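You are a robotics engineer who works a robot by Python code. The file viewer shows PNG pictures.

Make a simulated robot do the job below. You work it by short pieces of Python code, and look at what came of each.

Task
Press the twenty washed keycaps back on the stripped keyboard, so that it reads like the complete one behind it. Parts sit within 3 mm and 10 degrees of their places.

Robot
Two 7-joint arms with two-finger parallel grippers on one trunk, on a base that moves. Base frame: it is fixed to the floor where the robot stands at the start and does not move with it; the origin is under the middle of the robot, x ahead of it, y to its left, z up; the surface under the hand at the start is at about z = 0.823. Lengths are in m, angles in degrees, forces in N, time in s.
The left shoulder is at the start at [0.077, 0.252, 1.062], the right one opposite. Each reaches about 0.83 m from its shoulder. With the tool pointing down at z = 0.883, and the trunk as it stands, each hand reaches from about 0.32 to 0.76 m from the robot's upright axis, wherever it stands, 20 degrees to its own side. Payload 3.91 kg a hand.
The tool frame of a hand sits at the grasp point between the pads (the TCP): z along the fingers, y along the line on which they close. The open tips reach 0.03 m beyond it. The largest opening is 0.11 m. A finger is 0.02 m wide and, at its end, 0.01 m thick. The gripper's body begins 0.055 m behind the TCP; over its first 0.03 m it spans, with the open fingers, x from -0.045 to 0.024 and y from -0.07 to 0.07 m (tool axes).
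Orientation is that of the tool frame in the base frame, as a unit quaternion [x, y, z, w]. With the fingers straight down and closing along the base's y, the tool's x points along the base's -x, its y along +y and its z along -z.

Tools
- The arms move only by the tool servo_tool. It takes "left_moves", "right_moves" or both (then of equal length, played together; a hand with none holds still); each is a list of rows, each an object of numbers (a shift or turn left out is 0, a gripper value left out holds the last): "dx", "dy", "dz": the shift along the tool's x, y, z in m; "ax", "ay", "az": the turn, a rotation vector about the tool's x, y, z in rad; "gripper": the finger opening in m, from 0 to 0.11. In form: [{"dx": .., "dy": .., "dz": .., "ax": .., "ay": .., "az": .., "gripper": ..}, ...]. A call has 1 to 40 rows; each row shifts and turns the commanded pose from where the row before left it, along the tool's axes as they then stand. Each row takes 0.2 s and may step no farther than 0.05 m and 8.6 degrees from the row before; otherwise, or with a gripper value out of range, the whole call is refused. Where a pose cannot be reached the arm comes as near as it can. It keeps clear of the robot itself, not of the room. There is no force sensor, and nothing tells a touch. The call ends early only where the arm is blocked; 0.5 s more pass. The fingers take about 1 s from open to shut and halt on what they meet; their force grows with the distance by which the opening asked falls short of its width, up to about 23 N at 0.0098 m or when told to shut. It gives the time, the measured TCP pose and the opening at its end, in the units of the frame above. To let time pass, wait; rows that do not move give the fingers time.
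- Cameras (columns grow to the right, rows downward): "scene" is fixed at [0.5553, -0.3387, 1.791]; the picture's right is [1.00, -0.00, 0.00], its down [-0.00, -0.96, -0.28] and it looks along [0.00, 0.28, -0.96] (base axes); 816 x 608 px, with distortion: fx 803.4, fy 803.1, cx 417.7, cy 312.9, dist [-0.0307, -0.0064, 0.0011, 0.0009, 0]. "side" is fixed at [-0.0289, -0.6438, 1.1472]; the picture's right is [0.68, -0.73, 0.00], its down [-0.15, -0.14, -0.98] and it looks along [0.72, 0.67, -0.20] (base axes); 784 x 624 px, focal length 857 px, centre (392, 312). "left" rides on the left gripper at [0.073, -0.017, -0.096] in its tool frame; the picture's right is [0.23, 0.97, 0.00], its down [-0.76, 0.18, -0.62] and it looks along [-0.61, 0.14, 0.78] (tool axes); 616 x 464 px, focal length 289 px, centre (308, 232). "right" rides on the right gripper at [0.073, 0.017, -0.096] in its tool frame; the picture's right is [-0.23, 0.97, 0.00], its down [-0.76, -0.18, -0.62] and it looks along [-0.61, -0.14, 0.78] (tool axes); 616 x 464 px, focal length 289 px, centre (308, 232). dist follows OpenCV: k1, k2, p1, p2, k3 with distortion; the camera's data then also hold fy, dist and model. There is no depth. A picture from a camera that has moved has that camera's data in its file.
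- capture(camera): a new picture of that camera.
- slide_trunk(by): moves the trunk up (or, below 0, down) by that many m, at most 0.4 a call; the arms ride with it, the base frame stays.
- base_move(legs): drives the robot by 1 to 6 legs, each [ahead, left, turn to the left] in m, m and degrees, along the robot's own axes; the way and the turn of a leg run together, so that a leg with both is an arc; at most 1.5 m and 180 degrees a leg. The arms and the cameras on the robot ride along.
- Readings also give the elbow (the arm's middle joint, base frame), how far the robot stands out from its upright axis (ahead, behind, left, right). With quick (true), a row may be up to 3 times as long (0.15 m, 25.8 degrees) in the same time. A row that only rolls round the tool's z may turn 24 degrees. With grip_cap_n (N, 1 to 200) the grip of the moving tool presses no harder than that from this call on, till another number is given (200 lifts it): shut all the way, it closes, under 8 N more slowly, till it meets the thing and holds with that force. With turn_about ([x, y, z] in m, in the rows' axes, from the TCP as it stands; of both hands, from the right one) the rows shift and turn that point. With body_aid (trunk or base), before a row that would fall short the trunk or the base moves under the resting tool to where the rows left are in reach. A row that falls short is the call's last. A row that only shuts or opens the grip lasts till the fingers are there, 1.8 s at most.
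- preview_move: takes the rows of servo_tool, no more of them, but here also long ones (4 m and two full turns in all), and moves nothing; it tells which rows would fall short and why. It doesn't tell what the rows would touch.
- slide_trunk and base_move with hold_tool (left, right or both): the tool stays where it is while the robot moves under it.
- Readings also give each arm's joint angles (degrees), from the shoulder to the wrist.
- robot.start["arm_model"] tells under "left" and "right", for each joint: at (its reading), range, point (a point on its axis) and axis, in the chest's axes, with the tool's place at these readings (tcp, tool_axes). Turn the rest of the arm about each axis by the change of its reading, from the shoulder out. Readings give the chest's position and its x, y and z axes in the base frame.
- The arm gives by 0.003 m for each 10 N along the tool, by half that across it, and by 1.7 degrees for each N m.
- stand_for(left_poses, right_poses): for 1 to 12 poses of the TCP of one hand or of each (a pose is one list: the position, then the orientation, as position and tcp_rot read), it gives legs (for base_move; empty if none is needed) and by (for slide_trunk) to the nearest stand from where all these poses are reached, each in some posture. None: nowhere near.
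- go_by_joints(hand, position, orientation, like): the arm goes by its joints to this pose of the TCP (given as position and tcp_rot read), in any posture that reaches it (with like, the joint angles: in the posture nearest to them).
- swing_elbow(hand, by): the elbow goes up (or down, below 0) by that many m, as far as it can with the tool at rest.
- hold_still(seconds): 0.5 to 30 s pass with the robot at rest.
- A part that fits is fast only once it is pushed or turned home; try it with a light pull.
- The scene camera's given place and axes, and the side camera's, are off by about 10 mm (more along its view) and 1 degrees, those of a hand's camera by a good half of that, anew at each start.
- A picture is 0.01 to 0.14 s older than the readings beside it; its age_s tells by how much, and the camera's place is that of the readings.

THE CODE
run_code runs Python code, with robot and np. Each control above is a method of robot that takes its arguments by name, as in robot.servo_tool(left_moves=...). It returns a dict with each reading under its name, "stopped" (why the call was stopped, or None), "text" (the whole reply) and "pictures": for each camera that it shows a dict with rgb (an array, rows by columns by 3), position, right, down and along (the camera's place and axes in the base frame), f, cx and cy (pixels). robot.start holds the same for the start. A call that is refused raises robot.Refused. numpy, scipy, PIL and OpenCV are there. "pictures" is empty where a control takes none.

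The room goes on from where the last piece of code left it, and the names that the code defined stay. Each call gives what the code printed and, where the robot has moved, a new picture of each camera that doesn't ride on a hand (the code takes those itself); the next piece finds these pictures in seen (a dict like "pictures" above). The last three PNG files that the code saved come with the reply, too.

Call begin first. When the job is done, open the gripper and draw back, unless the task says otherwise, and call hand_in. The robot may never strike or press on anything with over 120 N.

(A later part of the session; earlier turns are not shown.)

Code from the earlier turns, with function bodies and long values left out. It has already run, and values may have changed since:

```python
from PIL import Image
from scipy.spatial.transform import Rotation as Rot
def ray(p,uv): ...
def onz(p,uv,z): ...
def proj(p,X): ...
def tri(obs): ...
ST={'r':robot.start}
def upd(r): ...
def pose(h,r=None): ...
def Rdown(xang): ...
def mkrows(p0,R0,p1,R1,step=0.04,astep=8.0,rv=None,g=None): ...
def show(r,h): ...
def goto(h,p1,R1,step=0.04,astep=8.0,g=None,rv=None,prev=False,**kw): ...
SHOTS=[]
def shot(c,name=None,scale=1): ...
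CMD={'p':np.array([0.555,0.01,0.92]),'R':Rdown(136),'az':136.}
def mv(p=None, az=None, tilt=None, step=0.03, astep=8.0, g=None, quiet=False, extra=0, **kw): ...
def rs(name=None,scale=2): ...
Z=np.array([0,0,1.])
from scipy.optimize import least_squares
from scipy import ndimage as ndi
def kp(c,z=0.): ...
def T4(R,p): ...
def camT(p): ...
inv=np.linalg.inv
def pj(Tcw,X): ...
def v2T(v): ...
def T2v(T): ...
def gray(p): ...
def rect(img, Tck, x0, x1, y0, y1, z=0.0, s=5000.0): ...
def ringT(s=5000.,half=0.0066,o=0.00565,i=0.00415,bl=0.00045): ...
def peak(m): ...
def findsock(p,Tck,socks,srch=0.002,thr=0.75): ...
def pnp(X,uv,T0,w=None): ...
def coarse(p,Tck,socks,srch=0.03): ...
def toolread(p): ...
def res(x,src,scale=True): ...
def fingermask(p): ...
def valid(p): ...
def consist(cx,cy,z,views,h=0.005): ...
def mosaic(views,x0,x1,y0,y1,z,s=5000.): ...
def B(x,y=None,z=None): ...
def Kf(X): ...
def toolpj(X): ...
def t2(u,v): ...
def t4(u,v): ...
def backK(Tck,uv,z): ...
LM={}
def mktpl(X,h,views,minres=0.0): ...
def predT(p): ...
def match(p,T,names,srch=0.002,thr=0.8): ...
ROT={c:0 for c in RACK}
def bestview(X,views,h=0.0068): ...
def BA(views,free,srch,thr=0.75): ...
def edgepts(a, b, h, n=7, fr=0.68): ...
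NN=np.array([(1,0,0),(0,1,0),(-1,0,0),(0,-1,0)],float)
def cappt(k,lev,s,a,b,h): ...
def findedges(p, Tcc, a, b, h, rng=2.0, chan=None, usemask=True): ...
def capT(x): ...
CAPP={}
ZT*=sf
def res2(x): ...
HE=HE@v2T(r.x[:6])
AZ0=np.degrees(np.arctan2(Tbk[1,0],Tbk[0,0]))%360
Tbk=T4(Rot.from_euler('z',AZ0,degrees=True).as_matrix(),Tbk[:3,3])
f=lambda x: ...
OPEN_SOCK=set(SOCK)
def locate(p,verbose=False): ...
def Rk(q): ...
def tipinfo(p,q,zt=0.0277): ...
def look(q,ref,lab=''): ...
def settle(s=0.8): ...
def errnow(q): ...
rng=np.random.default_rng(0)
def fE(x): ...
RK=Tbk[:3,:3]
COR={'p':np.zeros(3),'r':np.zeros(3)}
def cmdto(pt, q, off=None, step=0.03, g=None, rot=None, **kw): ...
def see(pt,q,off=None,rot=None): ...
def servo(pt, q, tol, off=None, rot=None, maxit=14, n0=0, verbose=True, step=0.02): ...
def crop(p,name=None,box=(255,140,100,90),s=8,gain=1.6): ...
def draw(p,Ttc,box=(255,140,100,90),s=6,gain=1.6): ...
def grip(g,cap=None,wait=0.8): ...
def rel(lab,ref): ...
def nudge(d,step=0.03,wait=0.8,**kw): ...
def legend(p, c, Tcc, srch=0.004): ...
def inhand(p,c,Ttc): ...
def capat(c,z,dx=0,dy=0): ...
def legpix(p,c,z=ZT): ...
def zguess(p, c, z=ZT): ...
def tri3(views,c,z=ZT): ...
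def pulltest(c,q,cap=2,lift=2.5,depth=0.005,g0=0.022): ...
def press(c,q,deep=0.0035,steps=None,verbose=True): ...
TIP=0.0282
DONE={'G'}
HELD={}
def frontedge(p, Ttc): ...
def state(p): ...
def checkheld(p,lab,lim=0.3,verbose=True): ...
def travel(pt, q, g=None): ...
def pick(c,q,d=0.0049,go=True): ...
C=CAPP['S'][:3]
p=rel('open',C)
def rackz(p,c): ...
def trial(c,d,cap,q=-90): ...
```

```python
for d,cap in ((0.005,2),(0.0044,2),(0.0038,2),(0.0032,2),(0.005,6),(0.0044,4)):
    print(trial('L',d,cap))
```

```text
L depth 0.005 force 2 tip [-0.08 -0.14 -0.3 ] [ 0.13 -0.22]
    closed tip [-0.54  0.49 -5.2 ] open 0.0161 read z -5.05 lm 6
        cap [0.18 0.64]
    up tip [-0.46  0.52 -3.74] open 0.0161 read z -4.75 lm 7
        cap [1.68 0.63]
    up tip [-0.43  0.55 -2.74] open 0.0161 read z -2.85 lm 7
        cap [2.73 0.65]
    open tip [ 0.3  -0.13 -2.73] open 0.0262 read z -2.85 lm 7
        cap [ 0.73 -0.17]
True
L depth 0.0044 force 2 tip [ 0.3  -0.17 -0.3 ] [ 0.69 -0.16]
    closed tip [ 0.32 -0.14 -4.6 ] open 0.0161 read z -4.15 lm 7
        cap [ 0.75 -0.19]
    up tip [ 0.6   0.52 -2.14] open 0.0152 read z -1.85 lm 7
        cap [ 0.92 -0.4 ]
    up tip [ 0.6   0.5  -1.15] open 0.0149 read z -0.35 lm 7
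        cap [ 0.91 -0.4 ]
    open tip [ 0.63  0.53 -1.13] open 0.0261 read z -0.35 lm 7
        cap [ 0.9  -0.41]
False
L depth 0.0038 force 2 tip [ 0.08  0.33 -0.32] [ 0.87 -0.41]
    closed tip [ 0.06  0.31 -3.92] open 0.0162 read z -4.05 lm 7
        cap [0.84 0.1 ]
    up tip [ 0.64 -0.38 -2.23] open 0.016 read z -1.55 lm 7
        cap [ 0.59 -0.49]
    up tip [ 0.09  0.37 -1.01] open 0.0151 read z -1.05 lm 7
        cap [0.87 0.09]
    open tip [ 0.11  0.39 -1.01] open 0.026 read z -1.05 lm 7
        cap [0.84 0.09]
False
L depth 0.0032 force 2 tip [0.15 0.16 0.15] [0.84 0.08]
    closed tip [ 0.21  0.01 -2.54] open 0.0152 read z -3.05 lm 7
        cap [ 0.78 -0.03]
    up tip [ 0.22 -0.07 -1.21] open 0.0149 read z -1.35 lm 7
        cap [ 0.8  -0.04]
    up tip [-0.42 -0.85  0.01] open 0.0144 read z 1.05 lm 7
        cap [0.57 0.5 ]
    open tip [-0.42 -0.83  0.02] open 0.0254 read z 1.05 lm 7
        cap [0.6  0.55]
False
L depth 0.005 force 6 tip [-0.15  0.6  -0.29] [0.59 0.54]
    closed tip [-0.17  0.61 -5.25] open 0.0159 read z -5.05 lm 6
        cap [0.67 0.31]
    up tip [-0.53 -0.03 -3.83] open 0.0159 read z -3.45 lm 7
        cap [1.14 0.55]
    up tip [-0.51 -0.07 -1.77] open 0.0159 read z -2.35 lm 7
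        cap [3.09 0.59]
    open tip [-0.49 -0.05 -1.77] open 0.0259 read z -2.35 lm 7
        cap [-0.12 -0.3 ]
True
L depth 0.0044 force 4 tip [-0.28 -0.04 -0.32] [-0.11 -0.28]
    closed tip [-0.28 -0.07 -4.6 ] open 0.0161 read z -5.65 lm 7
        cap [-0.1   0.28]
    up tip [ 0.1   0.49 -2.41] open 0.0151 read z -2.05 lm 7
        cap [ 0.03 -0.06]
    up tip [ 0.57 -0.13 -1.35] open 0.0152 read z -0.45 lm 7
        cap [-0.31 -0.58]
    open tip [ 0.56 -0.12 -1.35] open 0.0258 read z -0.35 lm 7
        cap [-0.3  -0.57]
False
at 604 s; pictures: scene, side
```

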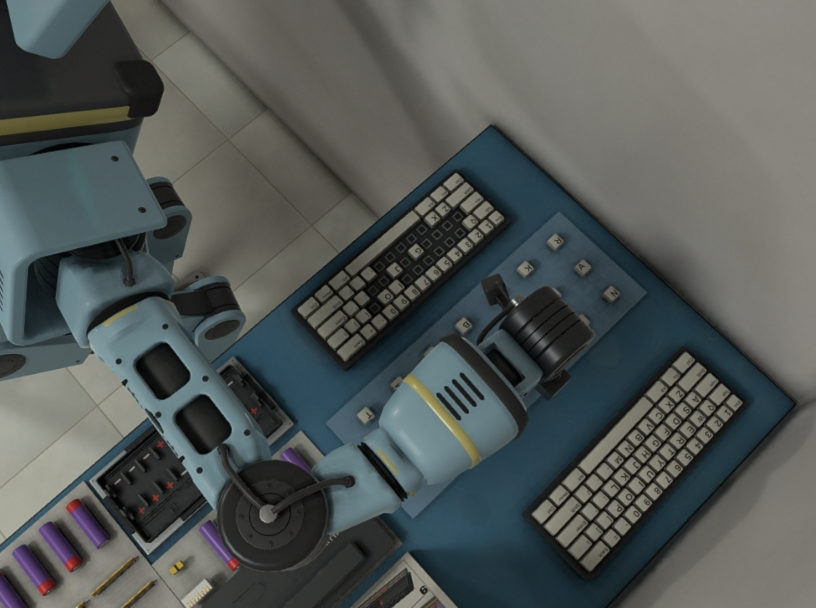

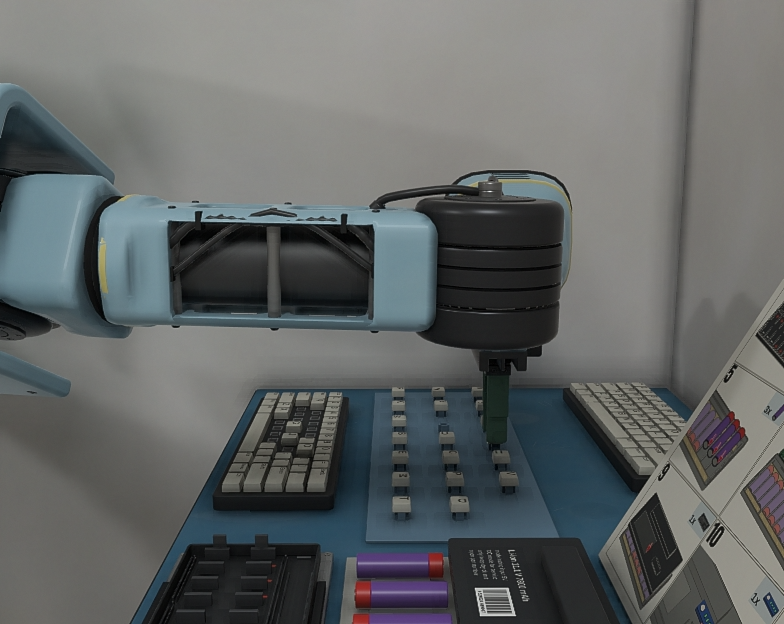

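```python
rows=[p for p in SHOTS[-75:] if 'Tkt' in p and p['cam']=='right']
for p in rows[-60:]:
    Tb=Tbk@p['Tkt']; print((Tb[:3,3]*1000).round(2),'cmd',(p['cp']*1000).round(2),'d',((Tb[:3,3]-p['cp'])*1000).round(2),np.degrees(Rot.from_matrix(Tb[:3,:3]@Rdown(AZ0-90).T).as_rotvec()).round(2),np.degrees(Rot.from_matrix(p['cR']@Rdown(AZ0-90).T).as_rotvec()).round(2),p['open'])
```

```text
[ 675.11 -124.42  863.95] cmd [ 673.88 -124.71  864.89] d [ 1.24  0.28 -0.94] [-0.    0.08 -0.01] [ 0.18 -0.01 -0.38] 0.026
[ 675.87 -124.55  864.05] cmd [ 673.88 -124.71  864.89] d [ 1.99  0.16 -0.84] [-0.02  0.07 -0.01] [ 0.18 -0.01 -0.38] 0.0161
[ 675.84 -124.63  865.51] cmd [ 673.88 -124.71  866.39] d [ 1.97  0.08 -0.88] [-0.03  0.09 -0.03] [ 0.18 -0.01 -0.38] 0.0161
[ 675.85 -124.68  866.51] cmd [ 673.88 -124.71  867.89] d [ 1.97  0.03 -1.37] [-0.01  0.09 -0.02] [ 0.18 -0.01 -0.38] 0.0161
[ 674.84 -124.67  866.52] cmd [ 673.88 -124.71  867.89] d [ 0.96  0.04 -1.37] [-0.04  0.09 -0.03] [ 0.18 -0.01 -0.38] 0.0262
[ 675.83 -124.64  864.48] cmd [ 673.89 -124.75  865.58] d [ 1.94  0.11 -1.09] [-0.05  0.05  0.  ] [ 0.18 -0.01 -0.38] 0.0262
[ 674.84 -124.75  865.57] cmd [ 673.65 -124.72  865.7 ] d [ 1.19 -0.02 -0.13] [-0.02  0.11 -0.04] [ 0.18 -0.01 -0.38] 0.0262
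[ 674.82 -124.64  864.55] cmd [ 673.75 -124.67  865.48] d [ 1.07  0.03 -0.93] [-0.01  0.1  -0.02] [ 0.2  -0.09 -0.35] 0.0262
[ 674.83 -124.69  864.65] cmd [ 673.75 -124.67  865.48] d [ 1.08 -0.02 -0.83] [-0.01  0.1  -0.03] [ 0.2  -0.09 -0.35] 0.0161
[ 675.02 -125.36  867.1 ] cmd [ 673.75 -124.67  866.98] d [ 1.27 -0.69  0.12] [-0.   -0.01 -0.06] [ 0.2  -0.09 -0.35] 0.0152
[ 675.02 -125.36  868.1 ] cmd [ 673.75 -124.67  868.48] d [ 1.27 -0.7  -0.38] [ 0.03  0.02 -0.07] [ 0.2  -0.09 -0.35] 0.0149
[ 675.02 -125.41  868.12] cmd [ 673.75 -124.67  868.48] d [ 1.27 -0.74 -0.36] [ 0.03  0.02 -0.07] [ 0.2  -0.09 -0.35] 0.0261
[ 674.96 -125.4   865.63] cmd [ 673.85 -124.65  866.17] d [ 1.11 -0.75 -0.55] [ 0.02  0.01 -0.06] [ 0.2  -0.09 -0.35] 0.0261
[ 674.34 -124.8   865.98] cmd [ 673.9  -124.37  866.12] d [ 0.44 -0.42 -0.13] [ 0.03  0.03 -0.07] [ 0.2  -0.09 -0.35] 0.0261
[ 674.36 -124.83  866.03] cmd [ 674.13 -124.31  865.95] d [ 0.22 -0.52  0.07] [ 0.03  0.02 -0.07] [ 0.2  -0.09 -0.35] 0.0261
[ 674.33 -123.75  866.06] cmd [ 674.36 -124.24  865.78] d [-0.03  0.49  0.28] [ 0.02  0.02 -0.07] [ 0.2  -0.09 -0.35] 0.0261
[ 675.31 -123.72  865.04] cmd [ 674.6  -124.49  865.6 ] d [ 0.71  0.77 -0.56] [ 0.02  0.01 -0.06] [ 0.2  -0.09 -0.35] 0.0261
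[ 675.31 -123.73  865.07] cmd [ 674.54 -124.75  865.72] d [ 0.77  1.02 -0.65] [ 0.02  0.01 -0.07] [ 0.2  -0.09 -0.35] 0.0261
[ 675.25 -124.76  865.1 ] cmd [ 674.48 -125.01  865.83] d [ 0.77  0.25 -0.74] [-0.    0.01 -0.07] [ 0.2  -0.09 -0.35] 0.0261
[ 676.26 -124.7   864.92] cmd [ 674.44 -124.95  865.94] d [ 1.82  0.25 -1.02] [ 0.01 -0.02 -0.05] [ 0.2  -0.09 -0.35] 0.0261
[ 676.27 -124.7   865.97] cmd [ 674.09 -124.92  866.1 ] d [ 2.18  0.22 -0.13] [ 0.03  0.02 -0.07] [ 0.2  -0.09 -0.35] 0.0261
[ 674.22 -124.76  865.03] cmd [ 673.74 -124.88  865.94] d [ 0.48  0.13 -0.91] [ 0.01  0.01 -0.08] [ 0.2  -0.09 -0.35] 0.0261
[ 674.22 -124.77  866.08] cmd [ 674.01 -124.83  866.07] d [0.21 0.06 0.01] [-0.01 -0.01 -0.07] [ 0.2  -0.09 -0.35] 0.0261
[ 675.29 -123.81  866.09] cmd [ 674.28 -124.77  865.88] d [1.01 0.96 0.22] [ 0.01  0.01 -0.06] [ 0.2  -0.09 -0.35] 0.0261
[ 675.28 -124.97  864.06] cmd [ 674.22 -125.    865.68] d [ 1.06  0.03 -1.63] [ 0.03  0.   -0.05] [ 0.2  -0.09 -0.35] 0.0261
[ 675.29 -124.88  865.13] cmd [ 674.17 -124.89  866.1 ] d [ 1.11  0.01 -0.97] [ 0.03  0.02 -0.07] [ 0.2  -0.09 -0.35] 0.0261
[ 675.28 -124.85  865.33] cmd [ 674.17 -124.89  866.1 ] d [ 1.11  0.03 -0.77] [ 0.02  0.01 -0.07] [ 0.2  -0.09 -0.35] 0.0162
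[ 674.36 -124.75  867.02] cmd [ 674.17 -124.89  867.6 ] d [ 0.18  0.14 -0.58] [ 0.02 -0.05 -0.07] [ 0.2  -0.09 -0.35] 0.016
[ 675.31 -124.91  868.24] cmd [ 674.17 -124.89  869.1 ] d [ 1.14 -0.03 -0.86] [ 0.02  0.04 -0.09] [ 0.2  -0.09 -0.35] 0.0151
[ 675.32 -124.95  868.24] cmd [ 674.17 -124.89  869.1 ] d [ 1.15 -0.06 -0.86] [ 0.03  0.05 -0.1 ] [ 0.2  -0.09 -0.35] 0.026
[ 674.8  -124.84  865.7 ] cmd [ 674.12 -124.8   866.8 ] d [ 0.67 -0.04 -1.1 ] [ 0.    0.04 -0.09] [ 0.2  -0.09 -0.35] 0.026
[ 674.79 -124.87  866.72] cmd [ 674.23 -124.71  866.91] d [ 0.56 -0.16 -0.2 ] [ 0.    0.02 -0.1 ] [ 0.19 -0.11 -0.29] 0.026
[ 674.78 -124.83  866.71] cmd [ 674.33 -124.62  866.71] d [ 0.45 -0.21 -0.01] [ 0.    0.03 -0.09] [ 0.19 -0.13 -0.22] 0.026
[ 674.79 -124.85  866.7 ] cmd [ 674.43 -124.55  866.52] d [ 0.35 -0.3   0.18] [ 0.01  0.03 -0.1 ] [ 0.19 -0.15 -0.15] 0.026
[ 674.77 -124.84  865.73] cmd [ 674.53 -124.46  866.32] d [ 0.24 -0.38 -0.59] [ 0.02  0.04 -0.09] [ 0.19 -0.17 -0.08] 0.026
[ 674.78 -124.86  866.76] cmd [ 674.64 -124.39  866.42] d [ 0.14 -0.48  0.35] [ 0.02  0.03 -0.09] [ 0.17 -0.2  -0.02] 0.026
[ 675.78 -124.81  866.77] cmd [ 674.74 -124.3   866.2 ] d [ 1.04 -0.51  0.57] [ 0.01  0.03 -0.09] [ 0.16 -0.22  0.04] 0.026
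[ 675.8  -123.8   865.74] cmd [ 674.55 -124.23  865.98] d [ 1.25  0.43 -0.25] [0.03 0.06 0.41] [ 0.15 -0.24  0.11] 0.026
[ 673.88 -124.77  865.8 ] cmd [ 674.35 -124.47  866.08] d [-0.46 -0.3  -0.27] [-0.01 -0.48 -0.09] [ 0.13 -0.28 -0.18] 0.026
[ 675.13 -124.79  866.2 ] cmd [ 674.64 -124.41  866.15] d [ 0.48 -0.37  0.05] [-0.01  0.04 -0.09] [ 0.14  0.05 -0.11] 0.026
[ 674.95 -124.72  866.7 ] cmd [ 674.64 -124.41  866.15] d [ 0.31 -0.31  0.55] [-0.01 -0.01 -0.1 ] [ 0.14  0.05 -0.11] 0.0152
[ 674.91 -124.68  868.04] cmd [ 674.64 -124.41  867.65] d [ 0.26 -0.26  0.39] [ 0.01  0.02 -0.1 ] [ 0.14  0.05 -0.11] 0.0149
[ 674.85 -123.68  869.26] cmd [ 674.64 -124.41  869.15] d [0.2  0.73 0.11] [ 0.02  0.02 -0.09] [ 0.14  0.05 -0.11] 0.0144
[ 674.86 -123.68  869.26] cmd [ 674.64 -124.41  869.15] d [0.21 0.73 0.11] [ 0.01  0.02 -0.09] [ 0.14  0.05 -0.11] 0.0254
[ 674.66 -124.89  863.96] cmd [ 674.64 -124.35  864.3 ] d [ 0.01 -0.54 -0.34] [-0.04  0.01 -0.1 ] [ 0.14  0.05 -0.11] 0.0254
[ 675.67 -123.93  863.96] cmd [ 674.8  -124.24  864.4 ] d [ 0.88  0.31 -0.44] [-0.   -0.03 -0.07] [ 0.16  0.05 -0.05] 0.0254
[ 675.64 -125.04  863.94] cmd [ 674.62 -124.43  864.49] d [ 1.01 -0.61 -0.55] [-0.   -0.01 -0.08] [ 0.16  0.05 -0.05] 0.0254
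[ 675.63 -124.92  863.96] cmd [ 674.46 -124.29  864.58] d [ 1.17 -0.63 -0.62] [ 0.01  0.   -0.08] [0.16 0.06 0.01] 0.0254
[ 675.64 -124.9   864.  ] cmd [ 674.46 -124.29  864.58] d [ 1.18 -0.61 -0.58] [ 0.   -0.01  0.26] [0.16 0.06 0.01] 0.0159
[ 675.49 -124.17  865.42] cmd [ 674.46 -124.29  866.08] d [ 1.03  0.12 -0.66] [-0.06  0.03  0.24] [0.16 0.06 0.01] 0.0159
[ 675.44 -124.18  867.48] cmd [ 674.46 -124.29  867.58] d [ 0.98  0.11 -0.1 ] [0.01 0.03 0.24] [0.16 0.06 0.01] 0.0159
[ 675.45 -124.21  867.48] cmd [ 674.46 -124.29  867.58] d [ 0.99  0.08 -0.1 ] [0.01 0.04 0.24] [0.16 0.06 0.01] 0.0259
[ 675.34 -123.25  865.3 ] cmd [ 674.31 -124.19  865.27] d [1.03 0.93 0.04] [0.03 0.05 0.24] [0.16 0.06 0.01] 0.0259
[ 674.21 -124.33  865.4 ] cmd [ 674.24 -124.63  865.11] d [-0.02  0.3   0.28] [-0.01  0.04  0.25] [ 0.14  0.02 -0.16] 0.0259
[ 675.3  -124.35  864.48] cmd [ 674.51 -124.7   864.95] d [ 0.79  0.36 -0.47] [ 0.    0.01 -0.27] [ 0.15 -0.01 -0.33] 0.0259
[ 675.3  -124.36  864.53] cmd [ 674.45 -124.77  865.06] d [ 0.84  0.41 -0.53] [ 0.01  0.03 -0.27] [ 0.14 -0.02 -0.15] 0.0259
[ 675.29 -124.35  864.65] cmd [ 674.45 -124.77  865.06] d [ 0.83  0.42 -0.41] [0.04 0.04 0.05] [ 0.14 -0.02 -0.15] 0.0161
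[ 675.38 -125.03  866.83] cmd [ 674.45 -124.77  866.56] d [ 0.92 -0.25  0.27] [0.05 0.01 0.05] [ 0.14 -0.02 -0.15] 0.0151
[ 674.62 -124.88  867.9 ] cmd [ 674.45 -124.77  868.06] d [ 0.17 -0.11 -0.16] [0.02 0.04 0.04] [ 0.14 -0.02 -0.15] 0.0152
[ 674.64 -124.88  867.9 ] cmd [ 674.45 -124.77  868.06] d [ 0.18 -0.11 -0.16] [0.03 0.05 0.04] [ 0.14 -0.02 -0.15] 0.0258
at 604 s; pictures: none, as the robot has not moved
```

```python
LM['rL']['on']=False
nudge([0,0,12],step=0.006)
travel(kp('G'),-90)
base=kp('G',0.02)
cmdto(base,-90); settle()
for h in (0.003,0.008):
    E=[]
    for i in range(10):
        t=base+rng.uniform(-0.0005,0.0005,3)
        cmdto(t+[0,0,h],-90); settle(0.5); cmdto(t,-90); settle(); p,e,er=see(t,-90); E.append(np.r_[RK@e*1000,RK@(t-base)*1000,er])
    E=np.array(E); print(h,'mean',E[:,:3].mean(0).round(2),'std',E[:,:3].std(0).round(2)); print(E.round(2))
```

```text
0.003 mean [-1.47  0.65  0.1 ] std [0.51 0.65 0.33]
[[-1.26  0.4  -0.09 -0.14  0.29 -0.41  0.03 -0.03  0.03]
 [-0.18  0.6   0.37 -0.2   0.09  0.17  0.01 -0.04  0.04]
 [-1.37 -0.2  -0.41  0.52 -0.12 -0.13  0.02 -0.03  0.04]
 [-1.38  0.36  0.26  0.38  0.18  0.43  0.02 -0.03  0.03]
 [-1.36 -0.31  0.24  0.35 -0.29 -0.    0.03 -0.03  0.03]
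 [-1.69  0.55 -0.38  0.14 -0.04  0.5   0.01 -0.03  0.03]
 [-2.19  0.79 -0.13 -0.36 -0.28  0.26  0.03 -0.02  0.03]
 [-1.55  1.45  0.21  0.02 -0.02  0.29  0.02 -0.03  0.04]
 [-1.79  1.96  0.18  0.22 -0.11  0.21  0.02 -0.04  0.04]
 [-1.95  0.86  0.72 -0.58 -0.01  0.23  0.04 -0.04  0.03]]
0.008 mean [-2.07  1.39 -0.44] std [0.86 0.82 0.55]
[[-2.57  1.41  0.31  0.01 -0.63 -0.49  0.03 -0.04  0.03]
 [-2.62  0.47  0.31  0.06 -0.6   0.46  0.03 -0.03  0.05]
 [-2.96  0.41 -0.61  0.58 -0.11  0.39  0.04 -0.03  0.03]
 [-3.25 -0.09 -0.93 -0.25 -0.21 -0.27  0.06 -0.03  0.03]
 [-2.37  1.64 -0.47  0.07 -0.52 -0.23  0.02 -0.04  0.03]
 [-1.23  1.79 -1.   -0.07  0.02  0.43  0.01 -0.03  0.04]
 [-2.62  2.01 -0.85  0.49  0.14  0.11  0.01 -0.03  0.03]
 [-0.63  1.69  0.44  0.49  0.16 -0.48  0.02 -0.02  0.03]
 [-1.31  1.86 -0.58 -0.18 -0.19  0.43  0.03 -0.03  0.03]
 [-1.12  2.74 -0.99  0.55  0.05 -0.43  0.02 -0.03  0.04]]
at 659 s; pictures: scene, side
```

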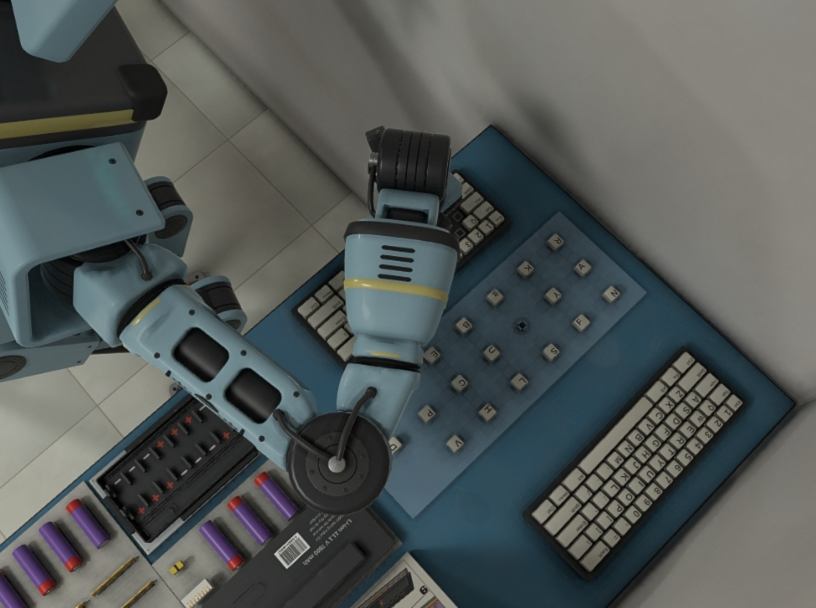

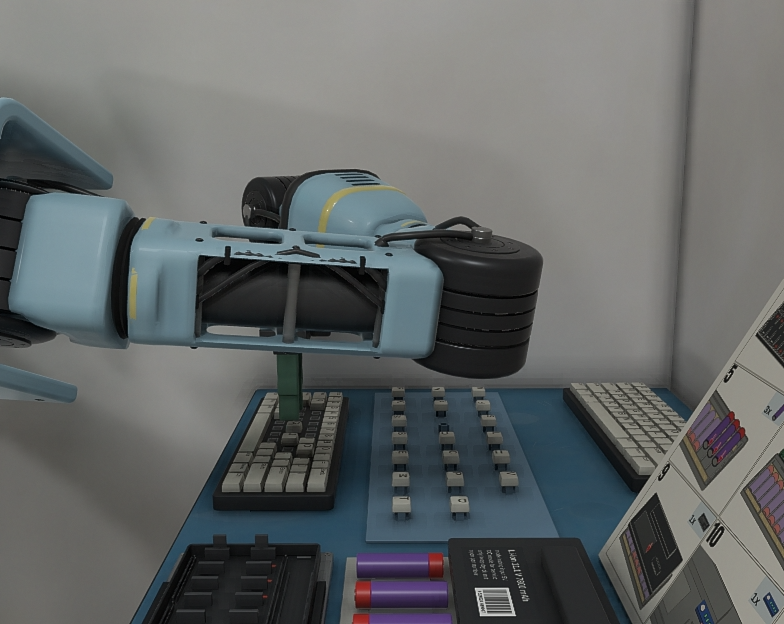

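```python
print(ST['r']['right_elbow'],ST['r']['chest position'])
nudge([0,0,25],step=0.015)
r=upd(robot.swing_elbow(hand='right',by=0.07)); print(r['right_elbow'],r['right_joint angles'],r['stopped'],r['right_position'],CMD['p'])
def rel_rows(ds,wait=0.8):
    # plain shifts (base frame, m), one row each
    rows=[]
    for d in ds:
        t=CMD['R'].T@np.array(d); rows.append(dict(dx=float(t[0]),dy=float(t[1]),dz=float(t[2]))); CMD['p']=CMD['p']+d
    r=upd(robot.servo_tool(right_moves=rows))
    if r['stopped']: print(r['text']); raise RuntimeError('stopped')
    if wait: settle(wait)
def servo(pt,q,tol,off=None,rot=None,maxit=20,n0=0,verbose=True,step=0.02,first=True,up=0.002,check=None):
    # tol: tool x, y, z in mm
    pt=np.array(pt,float); hist=[]; tol=np.array(tol,float)
    if first: cmdto(pt,q,off,step=step); settle()
    for it in range(maxit):
        p,e,er=see(pt,q,off); et=Rk(q).T@e*1000; hist.append(et.round(2).tolist())
        if p['nlm']<3 or p['res']>0.3: raise RuntimeError('poor fix %d %.2f'%(p['nlm'],p['res']))
        if check: check(p)
        good=bool(np.all(np.abs(et)<=tol) and np.abs(er).max()<0.55)
        if good or it==maxit-1: break
        if np.abs(er).max()>=0.42:
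            COR['r']=COR['r']+er*(np.abs(er)>0.3); COR['p']=COR['p']+e; cmdto(pt,q,off,step=step); settle(); continue
        eb=RK@e*1000; n=np.round(-eb); rest=Rk(q).T@RK.T@(eb+n)
        COR['p']=COR['p']-RK.T@n/1000
        if np.all(np.abs(rest)<=tol+0.03) and np.any(n!=0): rel_rows([n/1000])
        else: rel_rows([Z*up+np.r_[n[:2],0]/1000,np.zeros(3),np.r_[0,0,n[2]/1000-up]])
    if verbose: print('   servo',len(hist),'tries, last',hist[-1],'rot',er.round(2),'lm',p['nlm'],'res %.2f'%p['res'],'' if good else 'NOT IN TOL '+str(hist))
    return p,e,good
def pick(c,q,d=0.00575,go=True):
    C=CAPP[c][:3].copy()
    if go: travel(C,q,g=0.026)
    p,e,good=servo(C+[0,0,0.004],q,[1,1,1],verbose=False)
    lg=legend(p,c,p['Tck']@capT(CAPP[c])); print(c,'on rack',lg)
    if lg is None or np.abs(lg[:2]).max()>1.2: raise RuntimeError('cap not where mapped')
    Ch=C.copy()
    if np.abs(lg[:2]).max()>0.2: LM['r'+c]['on']=False
    for k in range(2):
        p,e,good=servo(Ch+[0,0,-d],q,[0.5,0.4,0.27],step=0.005,first=(k==0))
        if good: break
    if not good: raise RuntimeError('no alignment')
    T0=p['Tkt']; LM['r'+c]['on']=False
    w=grip(0.0,6,1.0); p1=rs(); T1=locate(p1); mvd=(T1[:3,3]-T0[:3,3])*1000
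    Tuse=T1 if (p1['nlm']>=4 or np.abs(mvd).max()>0.6) else T0
    Ttc=inv(Tuse)@capT(np.r_[C,0]); Ttc[:3,:3]=Rk(q).T@Rot.from_matrix(Rk(q)@Ttc[:3,:3]).as_matrix()
    o,lg=inhand(p1,c,Ttc); depth=TIP-Ttc[2,3]
    print('   closed',w,'hand moved',mvd.round(2),'lm',p1['nlm'],'depth %.2f'%(depth*1000),'off',None if o is None else (o*1000).round(2),'lg',lg)
    if o is None or depth<0.00532 or not 0.0153<w<0.0167:
        crop(p1,'a'); grip(0.026); raise RuntimeError('poor grip, let go')
    Ttc[:3,3]=o; o=inhand(p1,c,Ttc)[0]
    HELD.clear(); HELD.update(c=c,Ttc=Ttc,off=o,fe=frontedge(p1,Ttc)[0],q=q,depth=depth,tiles=[draw(p1,Ttc,s=3)])
    for k in range(4):
        rel_rows([Z*0.002],0.6); p=rs(); T=locate(p)
        checkheld(p,'lift',verbose=False)
        el=RK@np.r_[(T@np.r_[o,1])[:2]-C[:2],0]*1000; n=np.round(-el*0.8)
        if k<3 and np.any(n!=0) and p['nlm']>=3: rel_rows([n/1000],0.4); COR['p']=COR['p']-RK.T@n/1000
    nudge([0,0,22],step=0.008); p=rs(); checkheld(p,'lifted'); HELD['tiles'].append(draw(p,Ttc,s=3))
pick('S',-90)
Image.fromarray(np.hstack(HELD['tiles'])).save('a.png')
```

```text
[0.4744, -0.2436, 1.0239] [0.0752, 0.1738, 1.0708]
[0.4715, -0.2479, 1.0976] [146.7, 75.1, -109.3, 127.0, -82.5, 89.7, -51.5] None [0.5451, 0.05, 0.911] [0.5454 0.0493 0.9103]
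S on rack [ 0.1013 -0.0898  0.9532]
   servo 20 tries, last [-0.04, -0.56, -0.78] rot [-0.06 -0.01  0.04] lm 6 res 0.05 NOT IN TOL [[-1.35, 0.12, 0.58], [0.05, -0.02, -0.54], [0.96, 0.74, 0.09], [0.2, 0.03, 1.1], [0.17, -0.03, -0.35], [-0.28, 0.29, -1.02], [0.38, -0.45, 0.99], [0.37, -0.46, -0.05], [-0.05, 1.25, -0.02], [-0.78, 0.55, -0.02], [0.56, -0.92, -0.06], [-0.55, 0.18, -0.05], [-0.63, -1.37, -0.09], [-0.5, 0.13, -0.74], [-0.46, 0.22, 0.68], [0.25, -0.62, -0.37], [-0.88, 0.24, -0.79], [0.55, 0.13, 0.11], [0.01, 0.84, 1.26], [-0.04, -0.56, -0.78]]
   servo 7 tries, last [-0.18, -0.05, -0.24] rot [-0.04 -0.    0.04] lm 5 res 0.05 
   closed 0.0159 hand moved [-0.01 -0.01  0.  ] lm 5 depth 5.50 off [ 0.14 -0.05 22.7 ] lg [0.0937 0.0359 0.9517]
Traceback (most recent call last):
  File "code45", line 59, in <module>
    pick('S',-90)
    ~~~~^^^^^^^^^
  File "code45", line 57, in pick
    if k<3 and np.any(n!=0) and p['nlm']>=3: rel_rows([n/1000],0.4); COR['p']=COR['p']-RK.T@n/1000
                                             ~~~~~~~~^^^^^^^^^^^^^^
  File "code45", line 12, in rel_rows
    if wait: settle(wait)
             ~~~~~~^^^^^^
  File "code27", line 2, in settle
    def settle(s=0.8): upd(robot.hold_still(seconds=s))
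                           ~~~~~~~~~~~~~~~~^^^^^^^^^^^
Refused: 0.4 is not a number from 0.5 to 30
at 712 s; pictures: scene, side
```

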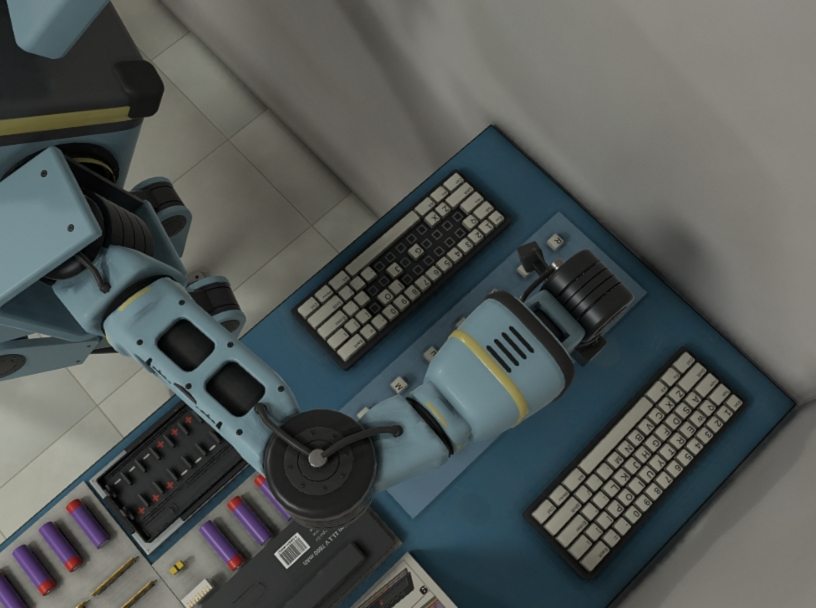

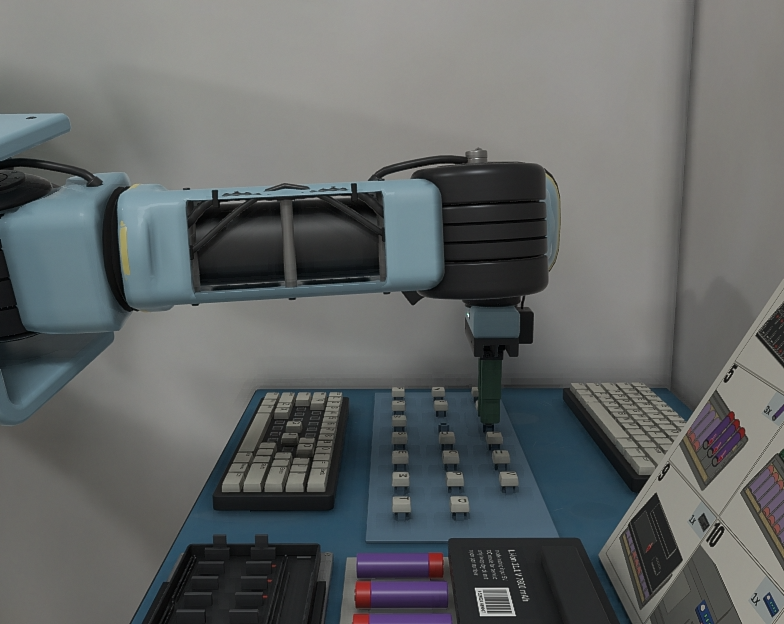

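```python
def settle(s=0.8): upd(robot.hold_still(seconds=max(0.5,s)))
def servo(pt,q,tol,off=None,rot=None,maxit=25,n0=0,verbose=True,step=0.02,first=True,up=0.0012,check=None):
    # tol: tool x, y, z in mm
    pt=np.array(pt,float); hist=[]; tol=np.array(tol,float); last=None
    if first: cmdto(pt,q,off,step=step); settle()
    for it in range(maxit):
        p,e,er=see(pt,q,off); et=Rk(q).T@e*1000; hist.append(et.round(2).tolist())
        if p['nlm']<3 or p['res']>0.3: raise RuntimeError('poor fix %d %.2f'%(p['nlm'],p['res']))
        if check: check(p)
        good=bool(np.all(np.abs(et)<=tol) and np.abs(er).max()<0.55)
        if good or it==maxit-1: break
        if np.abs(er).max()>=0.42:
            COR['r']=COR['r']+er*(np.abs(er)>0.3); COR['p']=COR['p']+e*0.7; cmdto(pt,q,off,step=step); settle(); continue
        eb=RK@e; d=-eb*np.where(np.abs(eb)>0.001,0.8,0.5); COR['p']=COR['p']-RK.T@d
        if last is not None and np.abs(e-last).max()<0.00015: rel_rows([Z*up+d,-Z*up])
        else: rel_rows([d])
        last=e
    if verbose: print('   servo',len(hist),'tries, last',hist[-1],'rot',er.round(2),'lm',p['nlm'],'res %.2f'%p['res'],'' if good else 'NOT IN TOL '+str(hist[-6:]))
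    return p,e,good
def liftout(C):
    o=HELD['off']
    for k in range(7):
        p=rs(); T=locate(p); checkheld(p,'lift',verbose=False); X=(T@np.r_[o,1])[:3]-C
        if X[2]>0.0075: break
        d=np.r_[-X[:2]*0.5*(p['nlm']>=3),0.002]; COR['p'][:2]-=d[:2]; rel_rows([RK@d],0.6)
    nudge([0,0,22],step=0.008); p=rs(); checkheld(p,'lifted'); HELD['tiles'].append(draw(p,HELD['Ttc'],s=3))
settle(); liftout(CAPP['S'][:3])
def pick(c,q,d=0.00575,go=True):
    C=CAPP[c][:3].copy()
    if go: travel(C,q,g=0.026)
    p,e,good=servo(C+[0,0,0.004],q,[1,1,1],verbose=False)
    lg=legend(p,c,p['Tck']@capT(CAPP[c])); print(c,'on rack',lg)
    if lg is None or np.abs(lg[:2]).max()>1.2: raise RuntimeError('cap not where mapped')
    if np.abs(lg[:2]).max()>0.2: LM['r'+c]['on']=False
    for k in range(2):
        p,e,good=servo(C+[0,0,-d],q,[0.7,0.45,0.27],step=0.005,first=(k==0))
        if good: break
    if not good: raise RuntimeError('no alignment')
    T0=p['Tkt']; LM['r'+c]['on']=False
    w=grip(0.0,6,1.0); p1=rs(); T1=locate(p1); mvd=(T1[:3,3]-T0[:3,3])*1000
    Tuse=T1 if (p1['nlm']>=4 or np.abs(mvd).max()>0.6) else T0
    Ttc=inv(Tuse)@capT(np.r_[C,0])
    o,lg=inhand(p1,c,Ttc); depth=TIP-Ttc[2,3]
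    print('   closed',w,'hand moved',mvd.round(2),'lm',p1['nlm'],'depth %.2f'%(depth*1000),'off',None if o is None else (o*1000).round(2),'lg',lg)
    if o is None or depth<0.00532 or not 0.0153<w<0.0167:
        crop(p1,'a'); grip(0.026); raise RuntimeError('poor grip, let go')
    Ttc[:3,3]=o; o=inhand(p1,c,Ttc)[0]
    HELD.clear(); HELD.update(c=c,Ttc=Ttc,off=o,fe=frontedge(p1,Ttc)[0],q=q,depth=depth,tiles=[draw(p1,Ttc,s=3)])
    liftout(C)
Image.fromarray(np.hstack(HELD['tiles'])).save('a.png')
```

```text
lifted slip [0.   0.02] edge -0.19 px ncc 0.97 open 0.0159
at 717 s; pictures: scene, side, a.png
```

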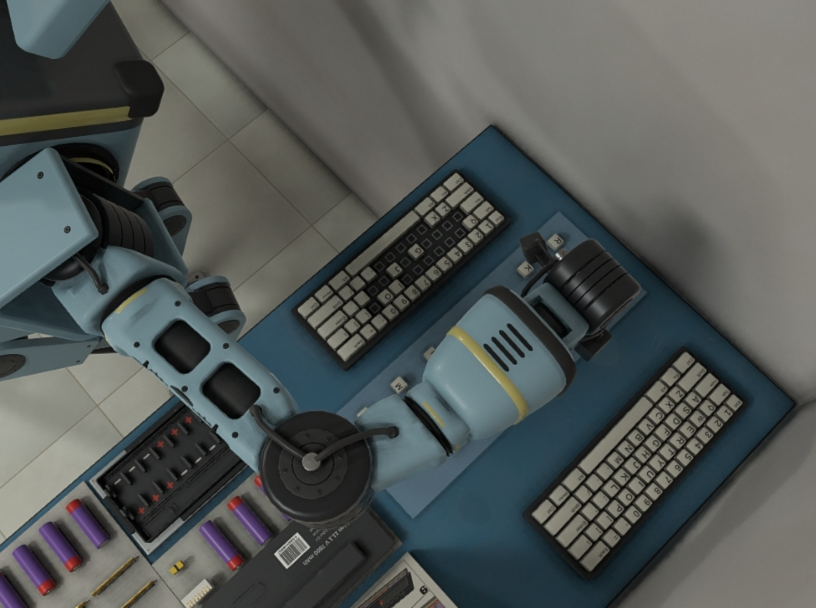

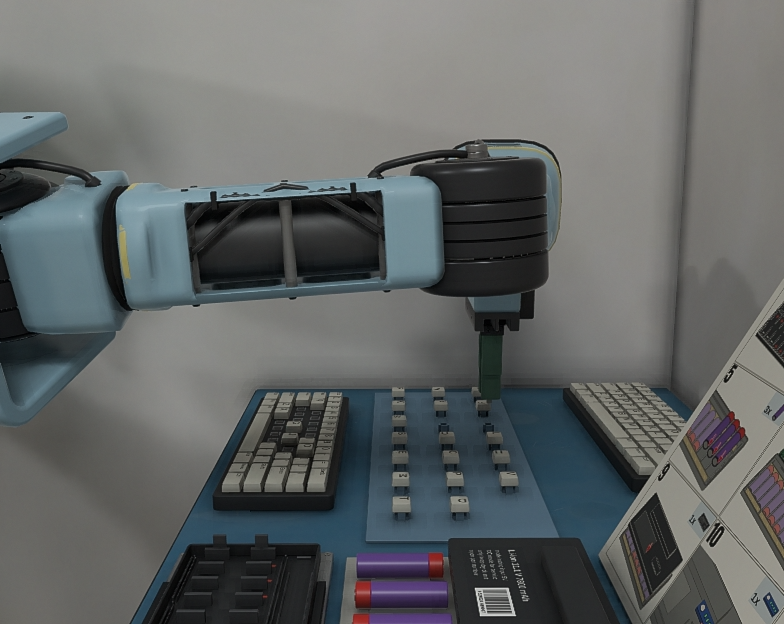

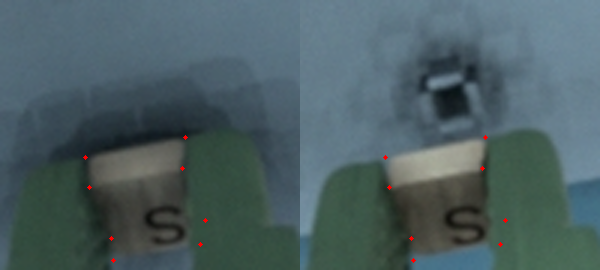

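```python
STEM=0.015
def place(c,q,gap=0.0003,go=True):
    assert HELD['c']==c and (q-(HELD['q']-ROT[c]))%360==0
    S_=kp(c); OPEN_SOCK.discard(c)
    if go: p=travel(S_,q)
    p=rs(); o=checkheld(p,'over the keyboard')
    offs=o+HELD['Ttc'][:3,:3]@[0,0,-STEM]          # foot of the stem in the tool frame
    zrel=0.0083+gap+HELD['depth']-STEM
    chk=lambda p:checkheld(p,'placing',lim=0.35,verbose=False)
    servo(S_+[0,0,0.012],q,[1,1,1],off=offs,verbose=False,check=chk)
    ok=False; n=0
    for a in range(8):
        p,e,good=servo(S_+[0,0,0.002],q,[0.4,0.4,0.7],off=offs,step=0.005,verbose=False,check=chk,first=(a==0))
        d=np.r_[-e[:2]*0.5,zrel-0.002-e[2]]
        for k in range(5):
            COR['p'][:2]-=d[:2]; rel_rows([RK@d]); n+=1
            p,e,er=see(S_+[0,0,zrel],q,offs); chk(p); lat=np.abs(e[:2]).max()
            if lat<=0.00042 and e[2]<=0.00045: ok=True; break
            if lat>0.0006 and e[2]<0.0015: break
            d=np.r_[-e[:2]*0.6,-np.clip(e[2],-0.001,0.0008)*0.8]
        if ok: break
        rel_rows([RK@np.r_[0,0,0.002-zrel-e[2]]]); rel_rows([RK@np.r_[-e[:2]*0.6,0]]); COR['p'][:2]+=e[:2]*0.6
    if not ok: raise RuntimeError('could not line up')
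    print('   release after',n,'descents: stem foot',((e+[0,0,zrel])*1000).round(2),'rot',er.round(2),'lm',p['nlm'])
    HELD['tiles'].append(draw(p,HELD['Ttc'],s=3))
    grip(0.0205); p=rs(); locate(p); z=zguess(p,c); print('   dropped to',z); HELD['tiles'].append(crop(p,s=3))
    rel_rows([Z*0.003,Z*0.005],0.5)
    if z is None or not 6.8<z[0]<9.6: crop(p,'a'); raise RuntimeError('cap did not drop home')
    return z
place('S',-90)
Image.fromarray(np.hstack(HELD['tiles'])).save('a.png')
```

```text
over the keyboard slip [0.02 0.01] edge 0.09 px ncc 0.96 open 0.0159
   release after 1 descents: stem foot [ 0.34  0.26 -0.51] rot [0.02 0.01 0.08] lm 22
   dropped to [ 8.1478 -0.2472]
at 736 s; pictures: scene, side, a.png
```

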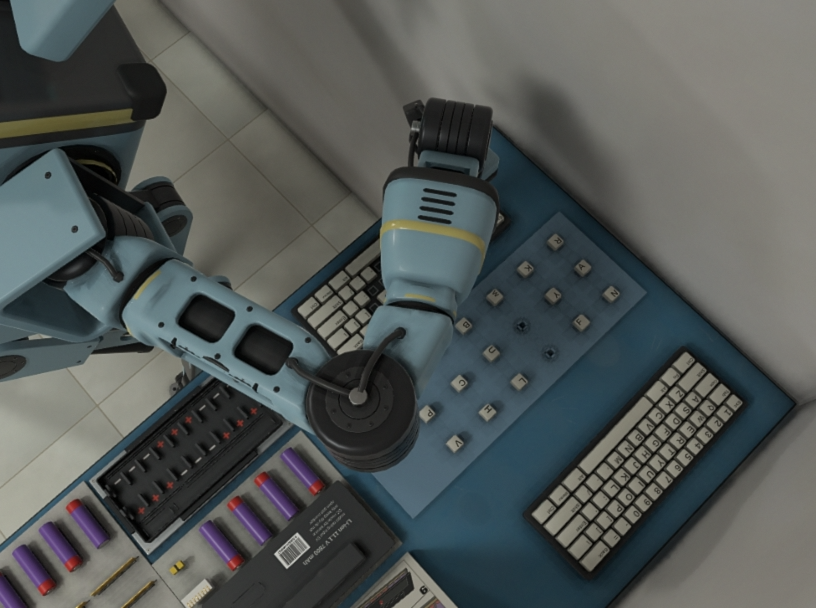

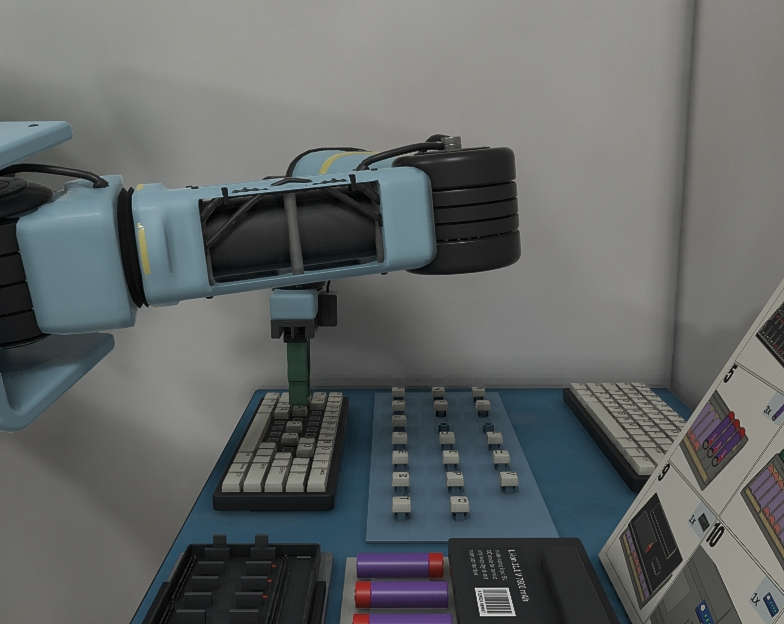

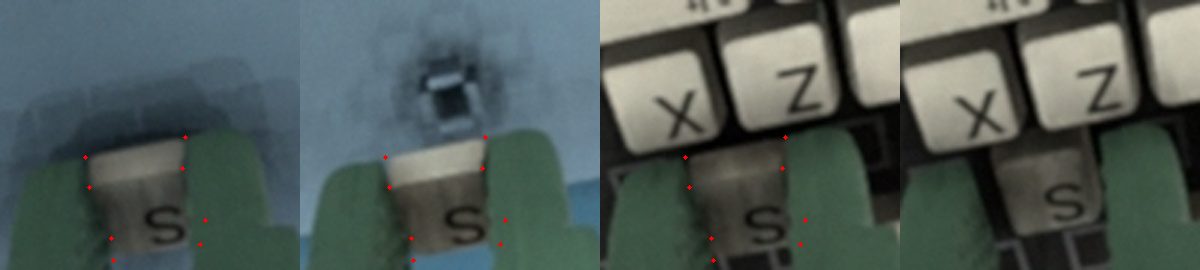

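```python
def press(c,q,deep=0.0042,tries=3,go=False):
    S_=kp(c,ZT)
    if go: travel(S_,q)
    for k in range(tries):
        if k or go: cmdto(S_+[0,0,0.009],q,step=0.01)
        grip(0.0,10,0.5)
        p,e,good=servo(S_+[0,0,0.002],q,[0.4,0.4,0.7],verbose=False,step=0.005)
        d=0.002+e[2]+deep+0.001*k
        rel_rows([-Z*d/2,-Z*d/2],0.8); p,e,er=see(S_,q)
        rel_rows([Z*d/2,Z*d/2,Z*0.008],0); grip(0.04)
        p2=rs(); locate(p2); z=zguess(p2,c)
        ok=z is not None and abs(z[0]-8.3)<0.2 and abs(z[1])<0.13
        print('   pressed, tip at',(e*1000).round(2),'-> cap',None if z is None else z.round(2),'home' if ok else 'NOT SURE')
        if ok: break
    if HELD.get('tiles'): HELD['tiles'].append(crop(p2,None,(255,120,100,90),s=3))
    if ok: DONE.add(c)
    return ok
press('S',-90)
Image.fromarray(np.hstack(HELD['tiles'])).save('a.png')
```

```text
pressed, tip at [0.33 0.75 0.26] -> cap [8.12 0.03] home
at 763 s; pictures: scene, side, a.png
```

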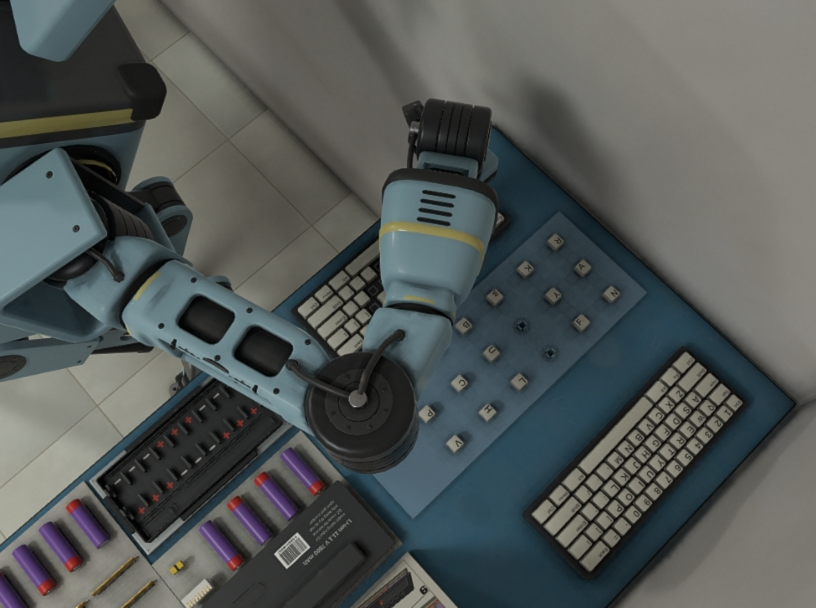

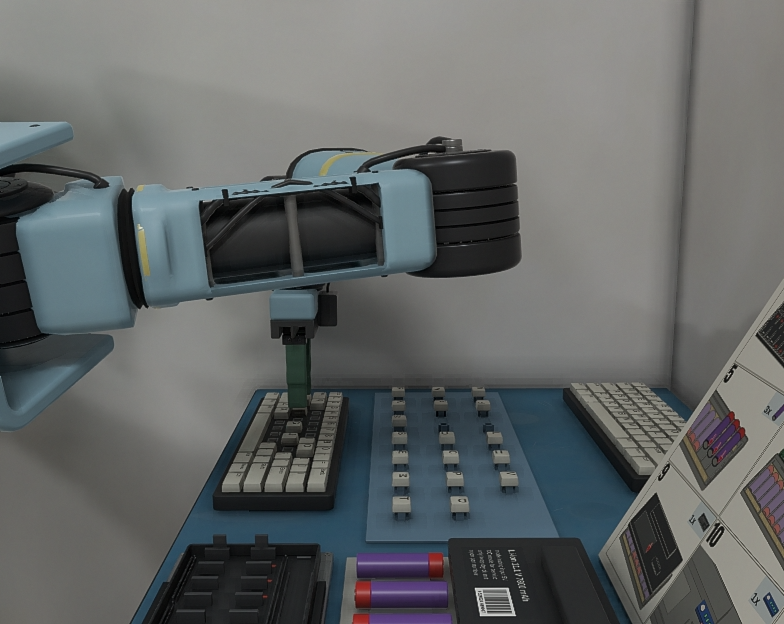

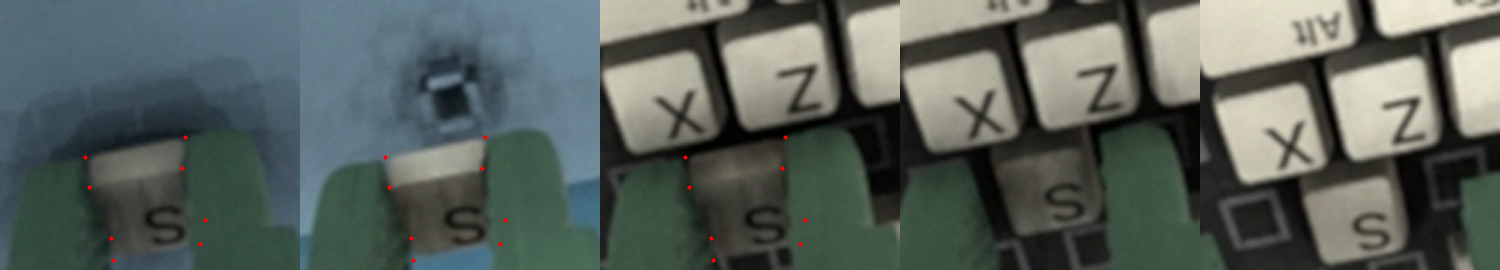

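```python
def pulltest(c,q,cap=2,lift=2.4,depth=0.0062,g0=0.022,shift=(0,0)):
    S_=kp(c)+[shift[0],shift[1],0]
    travel(S_,q,g=g0)
    servo(S_+[0,0,ZT+0.003],q,[0.6,0.6,0.8],verbose=False)
    p,e,good=servo(S_+[0,0,ZT-depth],q,[0.6,0.4,0.4],step=0.003,verbose=False)
    print(c,'before',zguess(p,c),good)
    grip(0.0,cap,1.0); p=rel('  gripped',kp(c,ZT)); print('     cap',zguess(p,c)); tiles=[crop(p,s=4)]
    for i in range(2):
        nudge([0,0,lift/2]); p=rel('  pulled',kp(c,ZT)); print('     cap',zguess(p,c)); tiles.append(crop(p,s=4))
    grip(g0); p=rel('  let go',kp(c,ZT)); print('     cap',zguess(p,c)); tiles.append(crop(p,s=4))
    nudge([0,0,8],step=0.003)
    return np.hstack(tiles)
HELD.clear()
a=pulltest('S',-90,shift=(0,0.0015)); b=pulltest('G',-90)
Image.fromarray(np.vstack([a,b])).save('a.png')
vs=[]
for q in (-90,-270):
    cmdto([-0.05,0,0.02],q,g=0.08); settle(); p=rs(); locate(p); vs.append(p)
for c in 'SG': print(c,tri3(vs,c))
```

```text
S before [ 8.1431 -0.013 ] True
  gripped tip [-0.01  1.29 -6.37] open 0.0163 read z -6.07 lm 21
     cap [ 8.148 -0.006]
  pulled tip [-0.01  1.28 -4.15] open 0.0162 read z -4.47 lm 22
     cap [8.1091 0.0252]
  pulled tip [-0.01  1.89 -3.68] open 0.0161 read z -2.57 lm 22
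     cap [8.1314 0.0319]
  let go tip [ 1.09  1.64 -3.03] open 0.0222 read z -2.57 lm 25
     cap [8.1417 0.0335]
G before [ 8.3018 -0.0489] True
  gripped tip [ 0.06 -0.31 -5.77] open 0.0161 read z -6.57 lm 29
     cap [ 8.3191 -0.0299]
  pulled tip [ 0.1  -1.03 -4.62] open 0.0161 read z -4.47 lm 28
     cap [ 8.2709 -0.0616]
  pulled tip [ 0.12 -0.88 -3.6 ] open 0.0161 read z -3.77 lm 28
     cap [ 8.2986 -0.0657]
  let go tip [ 0.43 -0.87 -3.71] open 0.022 read z -4.07 lm 29
     cap [ 8.3066 -0.0265]
S (array([-0.0167, -0.1537,  8.3594]), 2, np.float64(0.012925582810822789))
G (array([ 0.072 , -0.0084,  8.3067]), 2, np.float64(0.007079847947920825))
at 814 s; pictures: scene, side, a.png
```

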